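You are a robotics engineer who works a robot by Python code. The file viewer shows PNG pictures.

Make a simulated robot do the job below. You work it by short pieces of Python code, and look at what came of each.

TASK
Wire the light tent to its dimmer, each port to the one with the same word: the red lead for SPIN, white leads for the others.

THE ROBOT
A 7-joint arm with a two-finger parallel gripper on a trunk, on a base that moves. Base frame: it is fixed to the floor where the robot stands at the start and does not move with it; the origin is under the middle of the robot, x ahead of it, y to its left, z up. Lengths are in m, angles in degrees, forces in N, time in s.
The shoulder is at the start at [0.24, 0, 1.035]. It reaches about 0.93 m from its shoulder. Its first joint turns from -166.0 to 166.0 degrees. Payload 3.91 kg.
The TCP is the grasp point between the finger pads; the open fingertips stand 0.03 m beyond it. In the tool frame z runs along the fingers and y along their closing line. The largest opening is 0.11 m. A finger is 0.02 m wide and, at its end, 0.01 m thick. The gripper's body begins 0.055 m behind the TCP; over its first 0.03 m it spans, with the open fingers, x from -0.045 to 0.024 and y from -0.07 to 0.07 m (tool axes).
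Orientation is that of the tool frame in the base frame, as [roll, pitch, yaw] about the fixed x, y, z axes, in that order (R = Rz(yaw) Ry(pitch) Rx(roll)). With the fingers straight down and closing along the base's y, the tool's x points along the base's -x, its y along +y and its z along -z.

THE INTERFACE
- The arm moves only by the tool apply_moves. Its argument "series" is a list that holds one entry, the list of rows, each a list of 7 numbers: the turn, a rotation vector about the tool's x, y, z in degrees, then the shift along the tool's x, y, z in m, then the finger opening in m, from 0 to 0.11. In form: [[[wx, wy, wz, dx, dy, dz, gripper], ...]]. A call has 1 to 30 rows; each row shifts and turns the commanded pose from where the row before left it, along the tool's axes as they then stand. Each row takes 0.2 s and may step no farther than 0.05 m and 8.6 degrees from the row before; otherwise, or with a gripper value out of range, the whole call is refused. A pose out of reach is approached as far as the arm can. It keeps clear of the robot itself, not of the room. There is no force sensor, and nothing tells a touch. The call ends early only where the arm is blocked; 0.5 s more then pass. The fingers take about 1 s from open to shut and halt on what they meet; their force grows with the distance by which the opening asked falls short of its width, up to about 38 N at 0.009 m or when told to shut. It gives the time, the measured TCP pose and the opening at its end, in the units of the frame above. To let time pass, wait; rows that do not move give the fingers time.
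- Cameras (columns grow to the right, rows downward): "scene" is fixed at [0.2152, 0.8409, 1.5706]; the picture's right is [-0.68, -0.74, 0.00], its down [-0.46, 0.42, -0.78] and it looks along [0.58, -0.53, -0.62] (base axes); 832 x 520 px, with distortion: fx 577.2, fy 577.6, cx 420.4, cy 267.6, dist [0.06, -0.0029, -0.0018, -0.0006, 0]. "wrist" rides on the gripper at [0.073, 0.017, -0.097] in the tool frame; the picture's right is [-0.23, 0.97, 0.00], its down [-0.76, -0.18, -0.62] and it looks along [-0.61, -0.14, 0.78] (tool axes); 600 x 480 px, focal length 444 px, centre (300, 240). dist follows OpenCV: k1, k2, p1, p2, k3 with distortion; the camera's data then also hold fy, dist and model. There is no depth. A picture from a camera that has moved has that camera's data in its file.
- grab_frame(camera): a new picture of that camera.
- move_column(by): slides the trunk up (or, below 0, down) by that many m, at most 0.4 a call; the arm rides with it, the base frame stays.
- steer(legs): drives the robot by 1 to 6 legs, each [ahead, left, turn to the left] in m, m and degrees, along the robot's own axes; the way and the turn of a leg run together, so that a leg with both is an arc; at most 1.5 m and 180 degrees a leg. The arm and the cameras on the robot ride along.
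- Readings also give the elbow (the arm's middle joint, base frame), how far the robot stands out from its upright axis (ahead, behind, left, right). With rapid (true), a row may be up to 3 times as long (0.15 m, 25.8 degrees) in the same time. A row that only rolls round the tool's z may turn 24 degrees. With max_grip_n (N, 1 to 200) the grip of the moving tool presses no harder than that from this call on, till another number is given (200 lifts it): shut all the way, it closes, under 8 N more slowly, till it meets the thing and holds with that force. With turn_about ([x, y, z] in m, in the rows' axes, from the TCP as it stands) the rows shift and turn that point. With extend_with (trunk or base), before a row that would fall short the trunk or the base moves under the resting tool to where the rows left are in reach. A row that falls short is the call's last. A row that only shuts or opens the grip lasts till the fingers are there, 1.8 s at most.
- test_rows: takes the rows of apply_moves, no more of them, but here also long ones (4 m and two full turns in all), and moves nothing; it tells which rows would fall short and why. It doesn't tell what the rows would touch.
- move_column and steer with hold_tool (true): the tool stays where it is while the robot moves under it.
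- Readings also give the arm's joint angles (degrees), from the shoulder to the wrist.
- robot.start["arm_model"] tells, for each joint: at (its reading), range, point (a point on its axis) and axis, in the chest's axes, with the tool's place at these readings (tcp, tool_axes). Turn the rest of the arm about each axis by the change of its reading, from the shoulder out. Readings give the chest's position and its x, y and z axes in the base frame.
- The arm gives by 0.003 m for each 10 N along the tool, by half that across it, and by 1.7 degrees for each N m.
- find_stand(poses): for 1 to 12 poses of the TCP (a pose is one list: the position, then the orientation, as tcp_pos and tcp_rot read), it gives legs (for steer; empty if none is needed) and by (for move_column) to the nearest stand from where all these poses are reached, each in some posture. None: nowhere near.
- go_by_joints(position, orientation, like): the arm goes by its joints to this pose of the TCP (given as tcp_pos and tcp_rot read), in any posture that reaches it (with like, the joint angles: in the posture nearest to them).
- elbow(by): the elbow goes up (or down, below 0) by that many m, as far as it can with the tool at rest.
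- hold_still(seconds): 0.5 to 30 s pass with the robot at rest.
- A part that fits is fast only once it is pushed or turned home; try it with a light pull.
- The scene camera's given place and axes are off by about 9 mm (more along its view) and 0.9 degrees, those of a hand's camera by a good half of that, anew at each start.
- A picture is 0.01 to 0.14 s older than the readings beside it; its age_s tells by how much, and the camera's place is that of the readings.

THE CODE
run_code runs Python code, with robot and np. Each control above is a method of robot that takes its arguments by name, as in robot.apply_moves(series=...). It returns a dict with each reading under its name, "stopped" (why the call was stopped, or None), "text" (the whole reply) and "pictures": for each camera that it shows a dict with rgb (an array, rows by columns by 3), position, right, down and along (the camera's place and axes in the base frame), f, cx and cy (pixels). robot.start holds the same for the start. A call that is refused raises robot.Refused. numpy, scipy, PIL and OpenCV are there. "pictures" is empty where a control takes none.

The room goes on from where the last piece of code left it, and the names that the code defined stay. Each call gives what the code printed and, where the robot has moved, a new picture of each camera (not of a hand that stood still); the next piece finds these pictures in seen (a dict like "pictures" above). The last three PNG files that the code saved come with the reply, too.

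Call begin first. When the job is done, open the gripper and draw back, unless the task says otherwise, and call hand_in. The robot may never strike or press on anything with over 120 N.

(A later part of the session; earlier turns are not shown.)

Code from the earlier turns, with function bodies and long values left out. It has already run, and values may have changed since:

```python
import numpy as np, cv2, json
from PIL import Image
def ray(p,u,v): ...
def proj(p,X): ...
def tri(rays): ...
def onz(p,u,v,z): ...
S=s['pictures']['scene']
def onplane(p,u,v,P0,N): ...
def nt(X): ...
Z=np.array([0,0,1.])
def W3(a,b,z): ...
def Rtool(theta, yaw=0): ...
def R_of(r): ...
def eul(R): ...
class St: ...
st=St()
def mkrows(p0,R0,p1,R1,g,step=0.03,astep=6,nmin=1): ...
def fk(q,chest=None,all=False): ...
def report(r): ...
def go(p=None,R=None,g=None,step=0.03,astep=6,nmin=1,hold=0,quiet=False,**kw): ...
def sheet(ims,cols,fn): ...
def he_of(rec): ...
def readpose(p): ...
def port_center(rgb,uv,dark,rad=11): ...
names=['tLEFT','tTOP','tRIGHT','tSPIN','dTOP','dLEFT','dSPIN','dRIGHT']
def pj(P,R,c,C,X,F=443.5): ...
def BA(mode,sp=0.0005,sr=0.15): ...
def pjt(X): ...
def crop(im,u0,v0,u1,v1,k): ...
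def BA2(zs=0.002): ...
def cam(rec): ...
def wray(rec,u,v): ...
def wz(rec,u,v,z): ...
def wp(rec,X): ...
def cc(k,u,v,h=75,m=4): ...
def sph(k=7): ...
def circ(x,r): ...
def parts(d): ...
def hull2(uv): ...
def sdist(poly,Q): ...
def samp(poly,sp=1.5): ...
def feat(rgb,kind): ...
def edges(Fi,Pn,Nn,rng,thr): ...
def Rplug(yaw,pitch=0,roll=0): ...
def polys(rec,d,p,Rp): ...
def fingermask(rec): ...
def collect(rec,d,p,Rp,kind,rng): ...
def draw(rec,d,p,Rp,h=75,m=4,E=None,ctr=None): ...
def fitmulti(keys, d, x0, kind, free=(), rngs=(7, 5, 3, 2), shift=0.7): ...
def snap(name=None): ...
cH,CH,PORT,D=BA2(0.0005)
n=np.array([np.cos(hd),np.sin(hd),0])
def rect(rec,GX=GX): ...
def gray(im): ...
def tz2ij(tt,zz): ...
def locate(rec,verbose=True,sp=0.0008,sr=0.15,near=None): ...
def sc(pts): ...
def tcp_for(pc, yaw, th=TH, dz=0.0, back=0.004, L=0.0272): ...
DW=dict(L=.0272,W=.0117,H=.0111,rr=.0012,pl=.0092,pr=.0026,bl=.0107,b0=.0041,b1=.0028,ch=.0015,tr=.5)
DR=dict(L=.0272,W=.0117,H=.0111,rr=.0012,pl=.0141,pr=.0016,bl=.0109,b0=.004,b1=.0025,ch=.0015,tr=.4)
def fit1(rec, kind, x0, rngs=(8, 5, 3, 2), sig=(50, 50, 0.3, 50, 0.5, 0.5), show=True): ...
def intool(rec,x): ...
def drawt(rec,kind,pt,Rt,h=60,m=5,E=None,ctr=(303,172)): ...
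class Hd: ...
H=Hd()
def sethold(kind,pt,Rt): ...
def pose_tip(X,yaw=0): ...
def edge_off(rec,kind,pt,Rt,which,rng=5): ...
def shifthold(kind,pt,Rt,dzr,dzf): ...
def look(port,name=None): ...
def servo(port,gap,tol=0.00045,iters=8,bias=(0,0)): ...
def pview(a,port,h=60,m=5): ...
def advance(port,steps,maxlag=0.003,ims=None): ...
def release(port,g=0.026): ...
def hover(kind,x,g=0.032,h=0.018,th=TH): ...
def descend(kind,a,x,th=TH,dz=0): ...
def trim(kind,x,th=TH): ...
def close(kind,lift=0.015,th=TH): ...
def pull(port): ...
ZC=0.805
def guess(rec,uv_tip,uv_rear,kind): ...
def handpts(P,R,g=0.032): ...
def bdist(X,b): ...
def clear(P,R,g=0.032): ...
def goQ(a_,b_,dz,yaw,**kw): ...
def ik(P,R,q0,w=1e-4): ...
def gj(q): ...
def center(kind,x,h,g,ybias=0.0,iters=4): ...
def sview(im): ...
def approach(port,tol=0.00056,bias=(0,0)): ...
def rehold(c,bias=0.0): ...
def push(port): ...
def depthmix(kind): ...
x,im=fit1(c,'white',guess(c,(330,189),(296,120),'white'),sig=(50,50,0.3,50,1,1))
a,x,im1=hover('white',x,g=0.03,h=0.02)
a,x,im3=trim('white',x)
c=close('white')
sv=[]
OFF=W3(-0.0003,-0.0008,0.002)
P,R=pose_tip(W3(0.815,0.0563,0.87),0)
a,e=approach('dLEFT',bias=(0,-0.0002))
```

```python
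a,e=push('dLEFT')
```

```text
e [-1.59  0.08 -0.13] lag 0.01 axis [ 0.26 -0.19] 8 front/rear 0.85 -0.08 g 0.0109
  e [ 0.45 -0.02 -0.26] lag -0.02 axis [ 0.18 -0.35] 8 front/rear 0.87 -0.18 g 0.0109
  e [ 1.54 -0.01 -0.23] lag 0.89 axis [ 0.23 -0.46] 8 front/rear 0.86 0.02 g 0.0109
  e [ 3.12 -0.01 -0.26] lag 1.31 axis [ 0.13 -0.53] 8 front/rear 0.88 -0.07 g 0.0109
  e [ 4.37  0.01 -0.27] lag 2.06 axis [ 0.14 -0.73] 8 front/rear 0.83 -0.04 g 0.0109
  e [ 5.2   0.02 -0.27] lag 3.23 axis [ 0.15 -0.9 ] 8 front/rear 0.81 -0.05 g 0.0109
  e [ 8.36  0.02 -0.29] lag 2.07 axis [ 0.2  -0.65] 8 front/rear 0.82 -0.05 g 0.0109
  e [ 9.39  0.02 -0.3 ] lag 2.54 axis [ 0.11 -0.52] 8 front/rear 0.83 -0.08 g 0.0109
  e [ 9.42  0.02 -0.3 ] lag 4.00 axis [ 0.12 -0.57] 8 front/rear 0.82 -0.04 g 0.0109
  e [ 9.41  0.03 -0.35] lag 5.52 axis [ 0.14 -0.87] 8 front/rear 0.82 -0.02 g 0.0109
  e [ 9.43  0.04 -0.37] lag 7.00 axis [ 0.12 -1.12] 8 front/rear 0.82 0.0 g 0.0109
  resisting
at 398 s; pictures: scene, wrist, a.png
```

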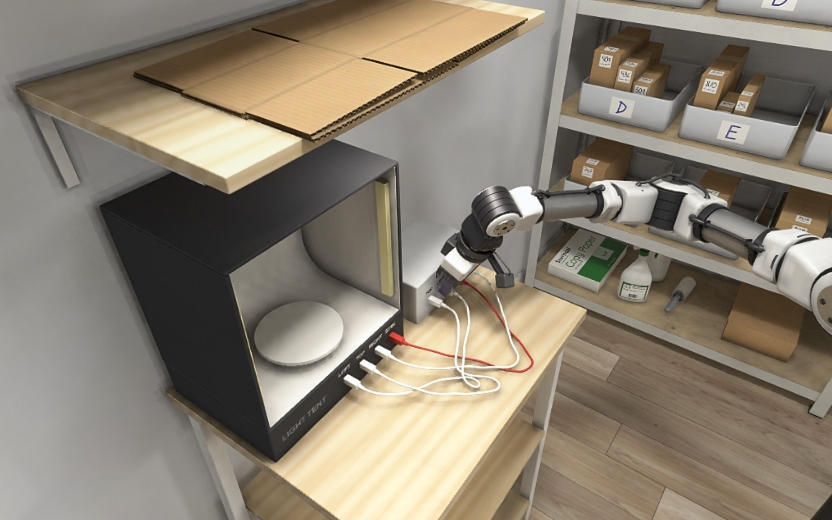

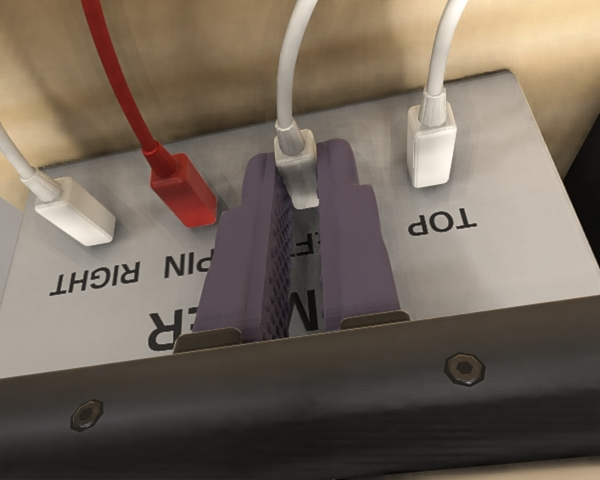

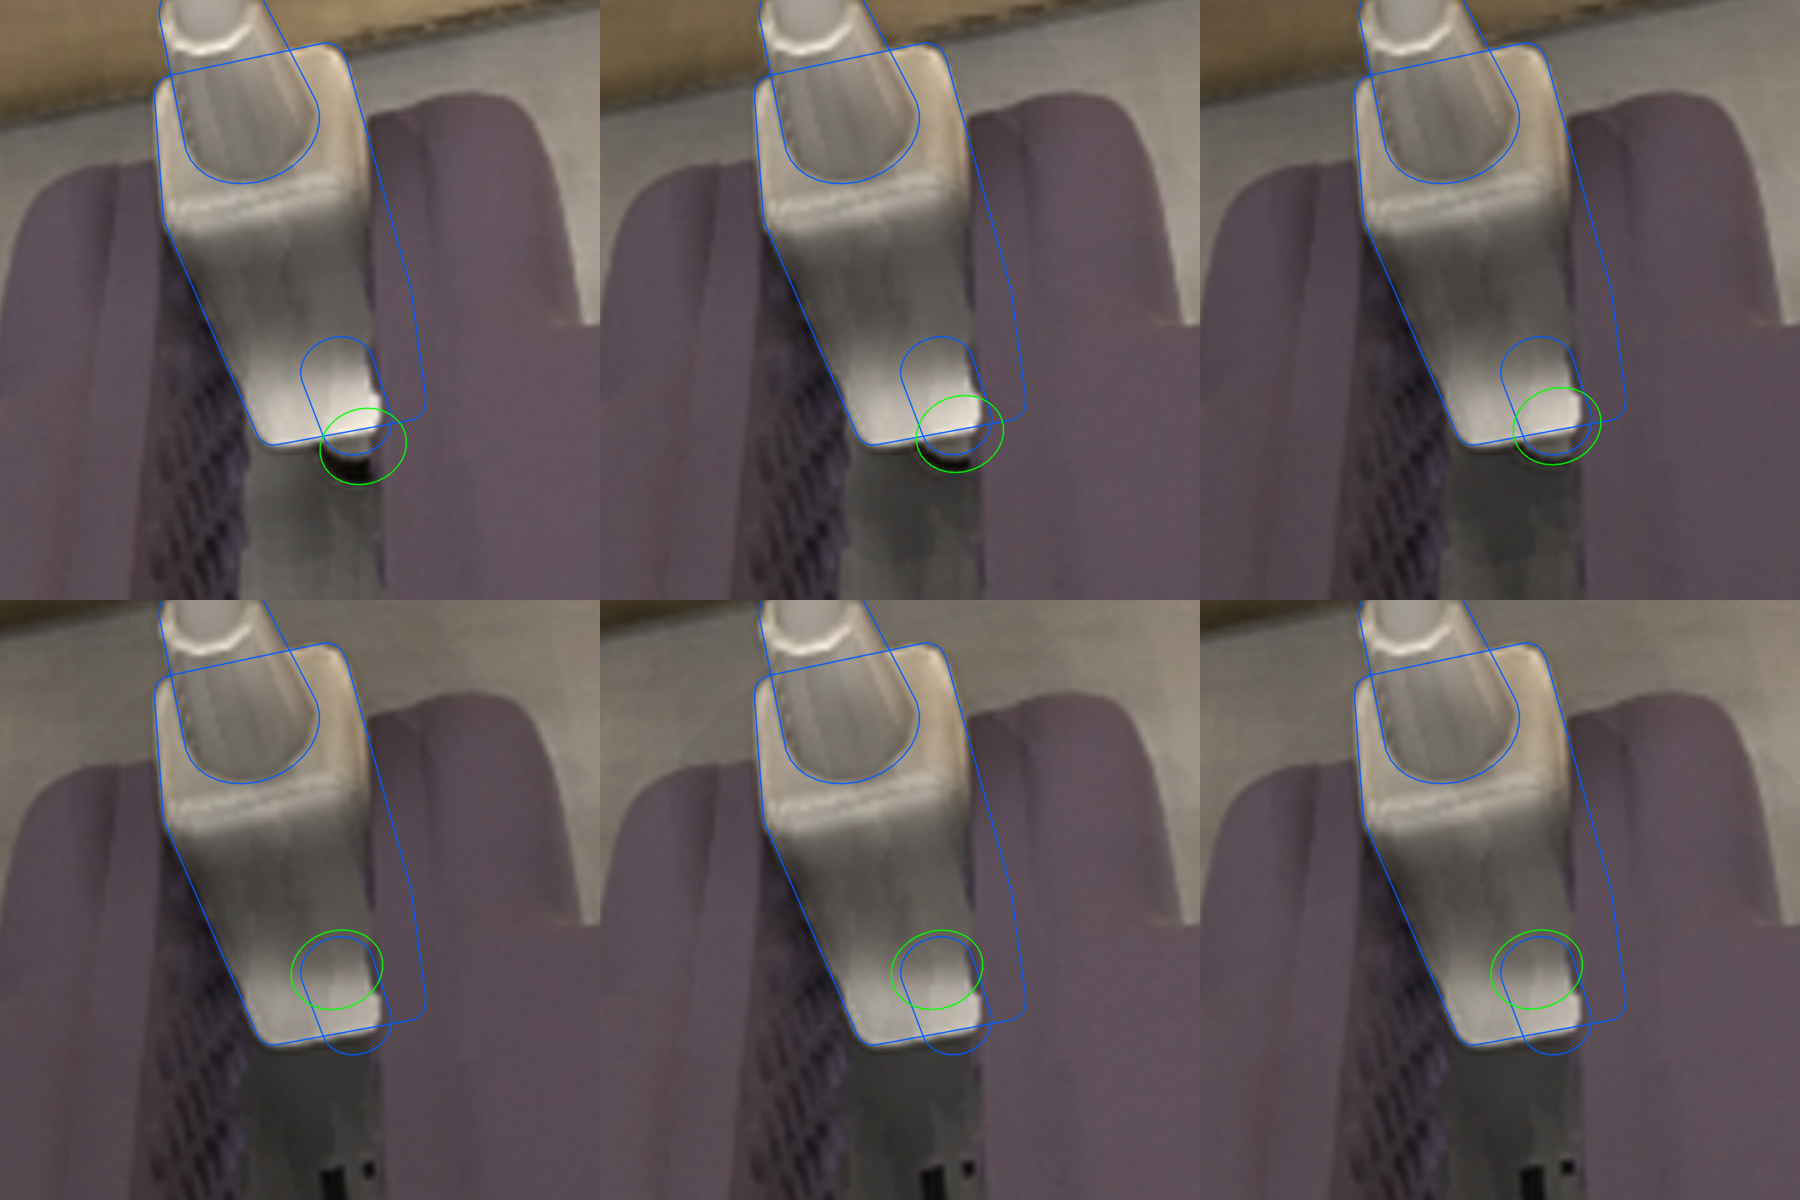

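```python
d=pull('dLEFT')
assert d<0.0006
release('dLEFT',g=0.024)
go(st.p+Z*0.02-n*0.015)
go(g=0.11,hold=2,quiet=True)
ims={};full=[]
for grp,tt in ((['dRIGHT','dSPIN'],-0.005),(['dLEFT','dTOP'],0.073),(['tSPIN','tRIGHT'],0.235),(['tTOP','tLEFT'],0.315)):
    P,R=W3(0.775,tt,0.925),Rtool(8,0);print(min(clear(P,R,0.11).values()))
    go(P-OFF,R,hold=2);a=snap('f'+grp[0]);locate(a);full.append(a['pic']['rgb'])
    for k in grp:
        D_=DR if 'SPIN' in k else DW
        im=draw(a,D_,PORT[k]-n*0.0137,Rplug(0),h=45,m=5);cv2.putText(im,k,(5,25),0,0.8,(0,255,0),2);ims[k]=im
sheet([ims[k] for k in names],4,'a.png');sheet([im[::-1,::-1] for im in full],2,'b.png')
```

```text
ease and pull
  e [ 9.4   0.03 -0.3 ] lag 1.03 axis [ 0.14 -0.4 ] 8 front/rear 0.82 -0.01 g 0.0109
  e [ 9.43  0.02 -0.26] lag -0.50 axis [ 0.14 -0.05] 8 front/rear 0.81 -0.01 g 0.0109
  e [ 9.38  0.   -0.24] lag -1.96 axis [0.11 0.38] 8 front/rear 0.82 -0.01 g 0.0109
moved out by 0.04 mm
t=404.1 ntz [0.7945 0.0567 0.9224] err(mm,ntz) [ 0.  -1.3  3.4] rot [-0.05 -0.2   0.12] g 0.0239 q [27.5, 83.0, -75.5, 106.3, 64.7, -94.8, 62.1] chest 1.0484 
56
t=407.0 ntz [ 0.7736 -0.0052  0.9273] err(mm,ntz) [-1.7 -1.   4.3] rot [-0.01 -0.1  -0.07] g 0.1101 q [32.1, 88.3, -75.1, 99.0, 84.0, -100.3, 53.8] chest 1.0393 
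locate n=15 rms=0.04px dP [ 0.6   0.15 -0.69] dR [-0.08 -0.02 -0.02]
47
t=408.0 ntz [0.7735 0.0735 0.9249] err(mm,ntz) [-1.8 -0.3  1.9] rot [ 0.09 -0.1  -0.07] g 0.1101 q [22.6, 88.6, -76.1, 96.7, 83.0, -100.3, 60.9] chest 1.0415 
locate n=17 rms=0.04px dP [ 0.3  -0.71 -1.25] dR [0.01 0.01 0.05]
33
t=410.1 ntz [0.7743 0.2359 0.926 ] err(mm,ntz) [-1.   0.1  3. ] rot [-0.01 -0.1  -0.07] g 0.1101 q [0.0, 91.5, -78.4, 81.6, 82.2, -98.9, 68.9] chest 1.0388 
locate n=10 rms=0.05px dP [ 0.61  0.13 -0.45] dR [ 0.09 -0.01  0.05]
47
t=411.2 ntz [0.7751 0.3141 0.9243] err(mm,ntz) [-0.2 -1.7  1.3] rot [ 0.09 -0.1  -0.07] g 0.1101 q [-12.4, 92.4, -79.4, 69.2, 80.9, -98.0, 69.0] chest 1.0416 
locate n=11 rms=0.06px dP [0.18 0.36 0.6 ] dR [ 0.03 -0.03  0.11]
at 411 s; pictures: scene, wrist, a.png, b.png
```

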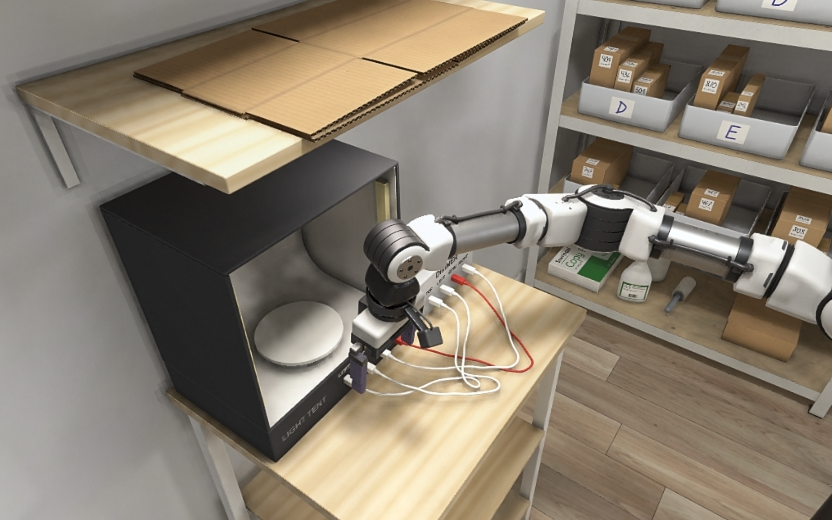

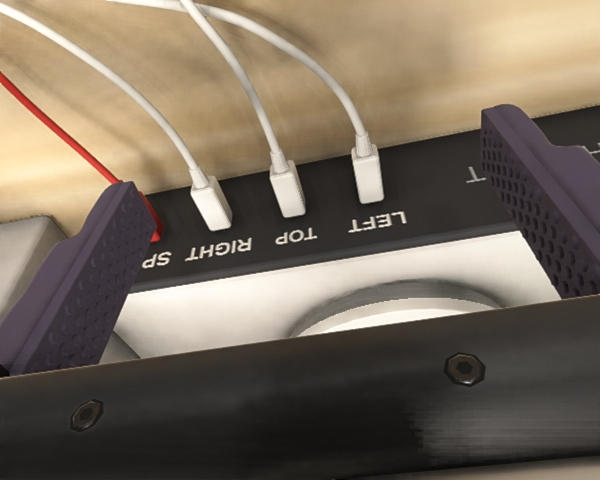

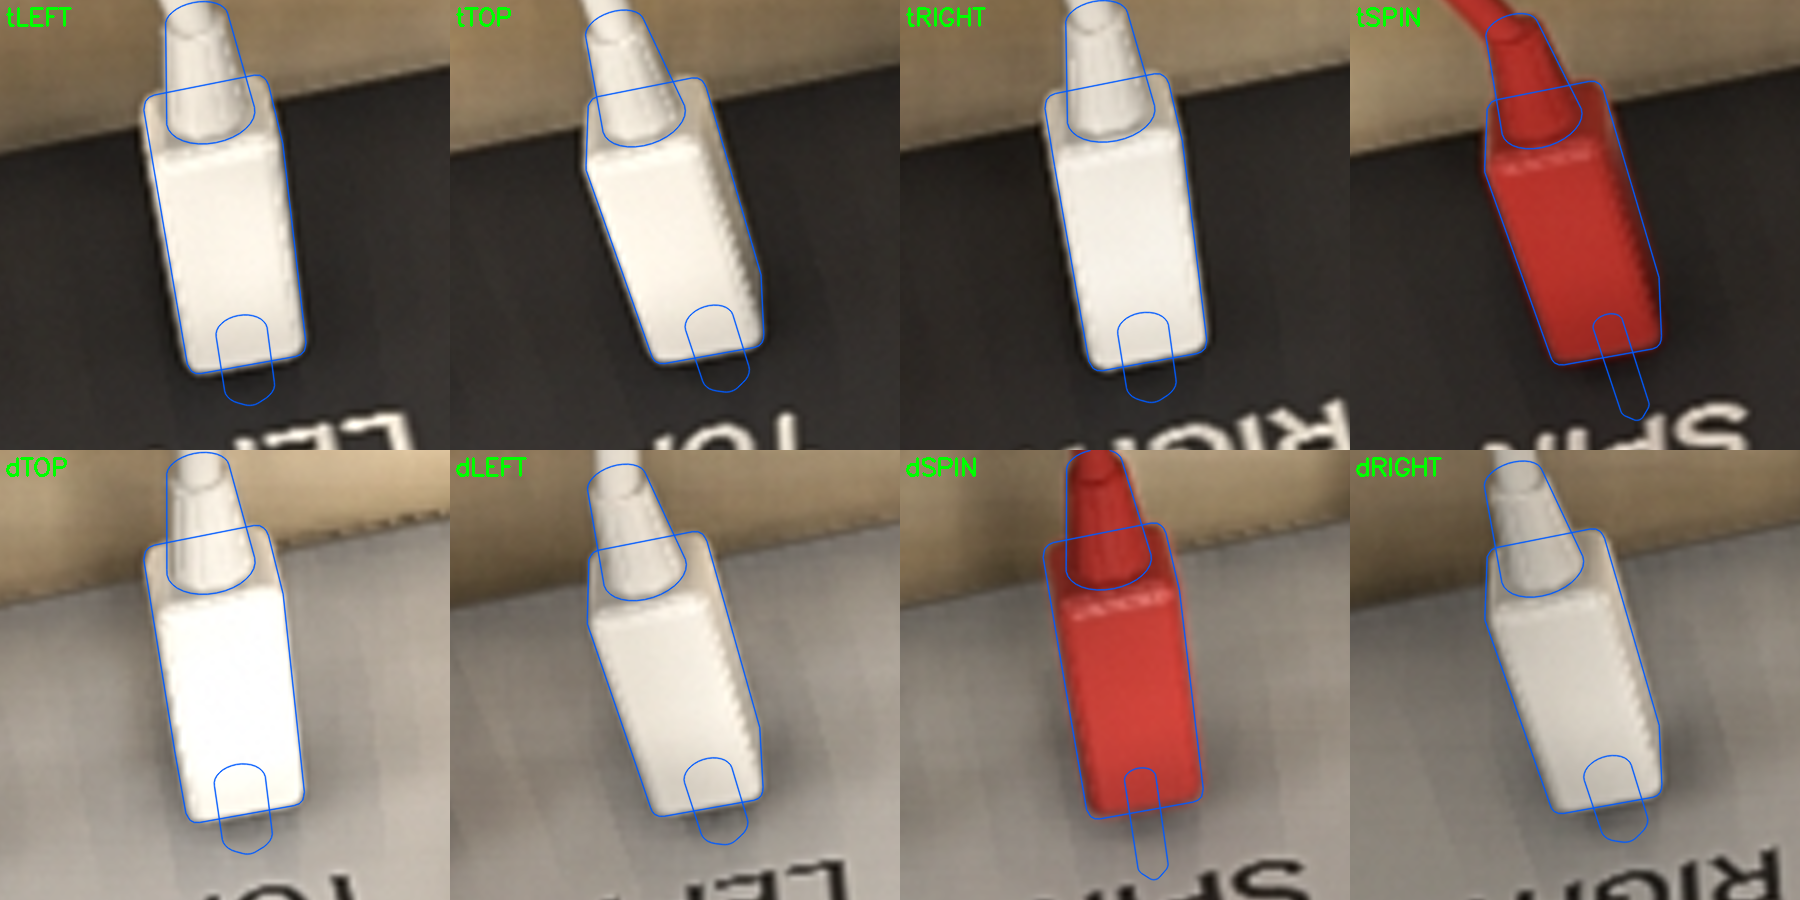

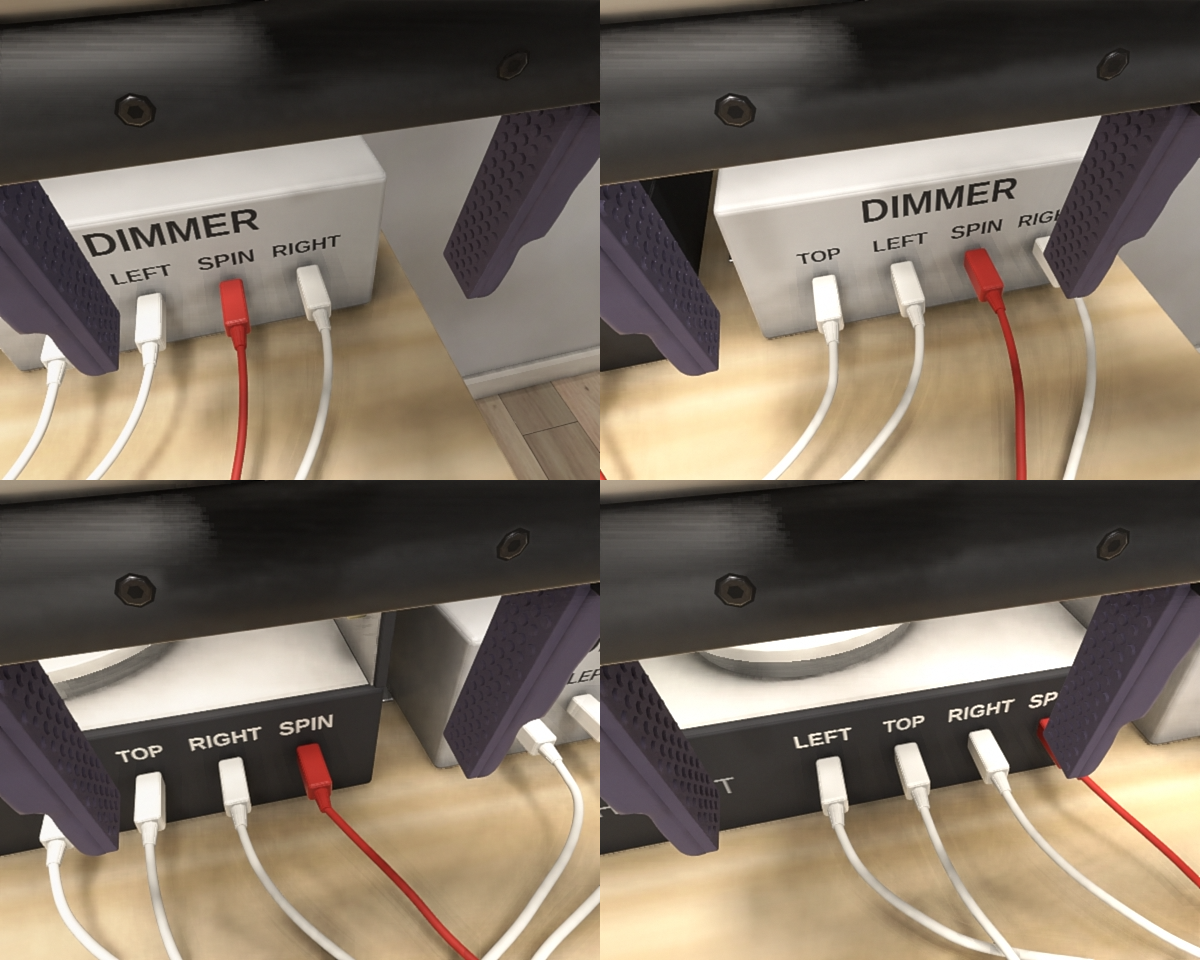

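```python
go(W3(0.72,0.25,0.97),Rtool(8,0))
go(W3(0.68,0.16,1.0),Rtool(0,0),hold=2);b=snap('final')
Image.fromarray(b['pic']['rgb'][::-1,::-1]).resize((1500,1200),Image.LANCZOS).save('a.png')
go(W3(0.52,0.20,1.08),Rtool(18,10))
r=robot.hold_still(seconds=4);print(r['text'])
im=robot.grab_frame(camera='scene')['pictures']['scene']['rgb']
Image.fromarray(im[220:440,310:600]).resize((1450,1100),Image.LANCZOS).save('b.png')
sheet([S['rgb'],im],1,'c.png')
```

```text
t=412.4 ntz [0.7204 0.2493 0.9721] err(mm,ntz) [ 0.4 -0.7  2.1] rot [-0.01 -0.2  -0.07] g 0.1101 q [0.6, 97.6, -77.4, 89.4, 89.5, -100.9, 77.3] chest 1.0366 
t=413.9 ntz [0.6789 0.1588 1.0025] err(mm,ntz) [-1.1 -1.2  2.5] rot [ 0.1   0.2  -0.17] g 0.1101 q [15.2, 103.1, -75.9, 99.6, 105.7, -101.5, 76.0] chest 1.0377 
t=415.7 ntz [0.5186 0.2001 1.0846] err(mm,ntz) [-1.4  0.1  4.6] rot [ 0.18 -0.   -0.07] g 0.1101 q [14.2, 115.4, -60.5, 123.3, 109.5, -99.8, 94.3] chest 1.0396 
time: 419.7
tcp_pos: [0.4692, 0.299, 1.0845]
tcp_rot: [-179.8, 17.9, -158.5]
grip_width: 0.1101
joint angles: [14.2, 115.3, -60.5, 123.2, 109.5, -99.9, 94.2]
elbow: [0.5563, -0.0456, 1.2094]
trunk travel left (down, up): [-0.555, 0.128]
robot x, y, heading: [-0.0016, -0.0031, 0.1]
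stands out: [0.634, 0.34, 0.368, 0.34]
chest position: [0.1395, -0.0002, 1.0397]
chest axes: [[1.0, 0.0, 0.0], [0.0, 1.0, 0.0], [0.0, 0.0, 1.0]]
at 420 s; pictures: scene, wrist, a.png, b.png, c.png
```

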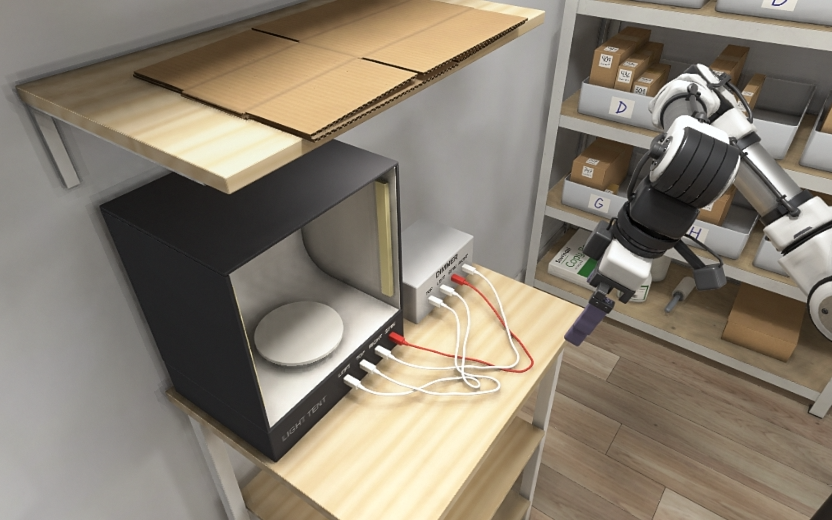

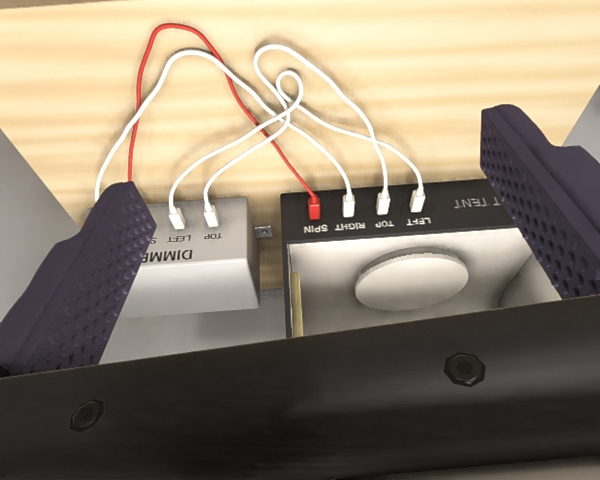

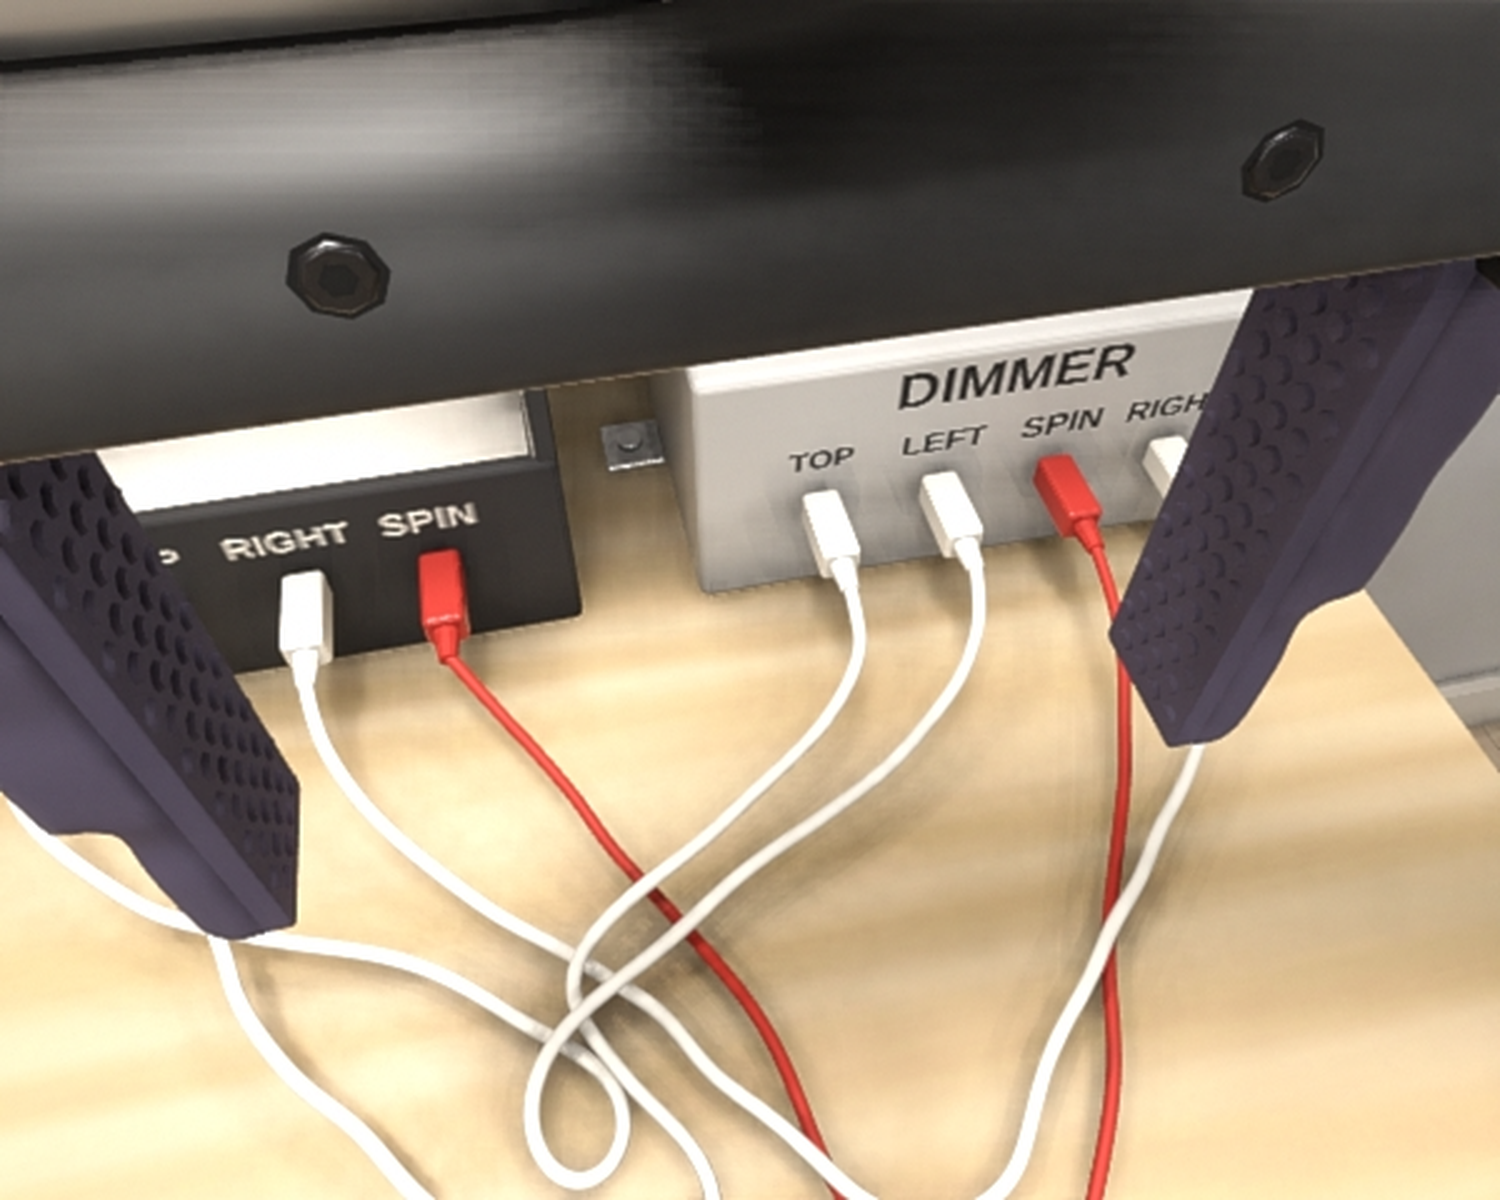

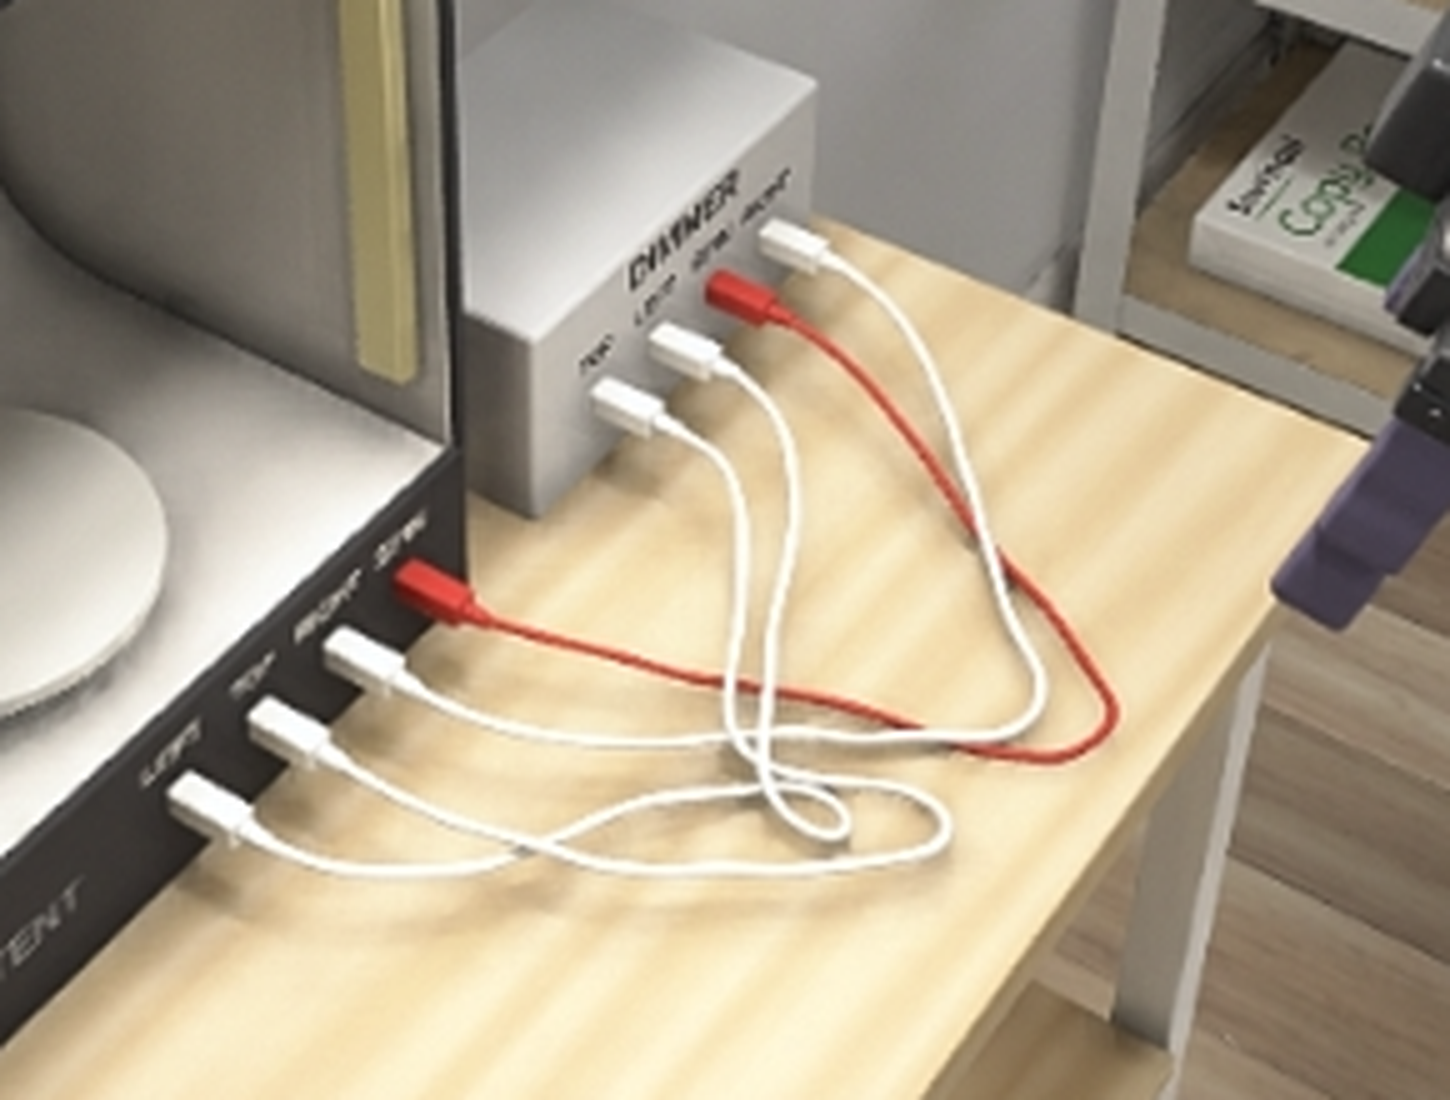

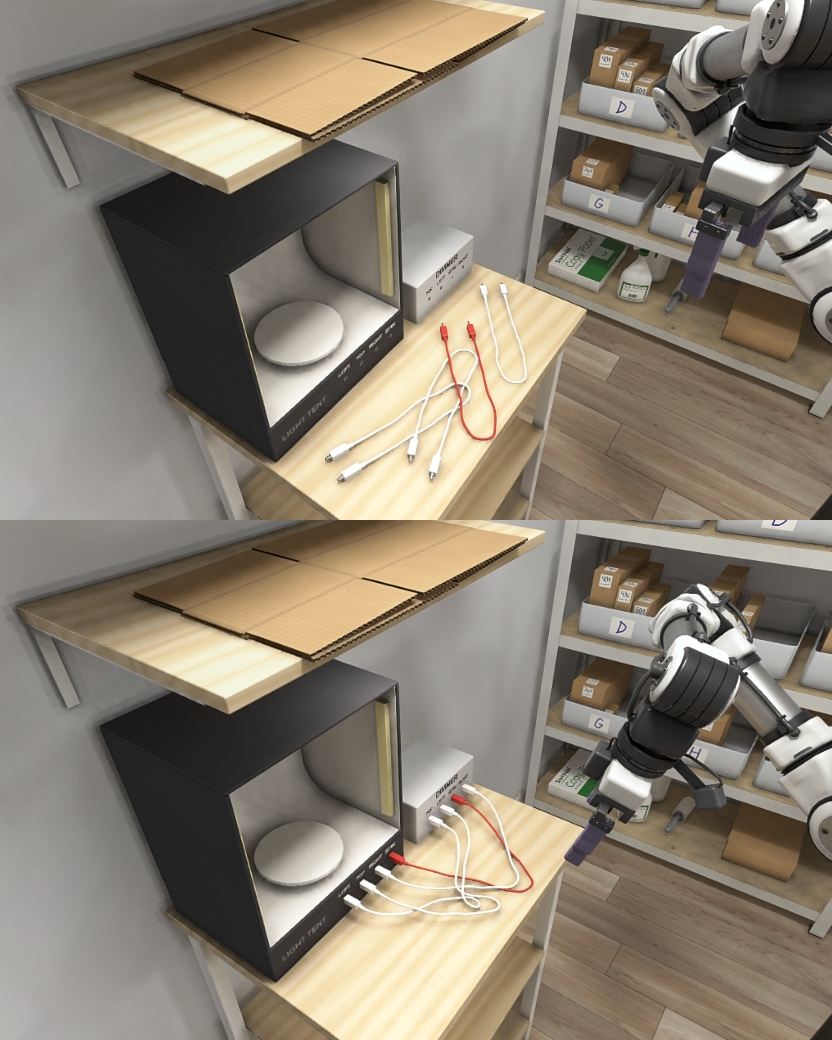

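Request:
hand_in()

```text
Handed in.
```

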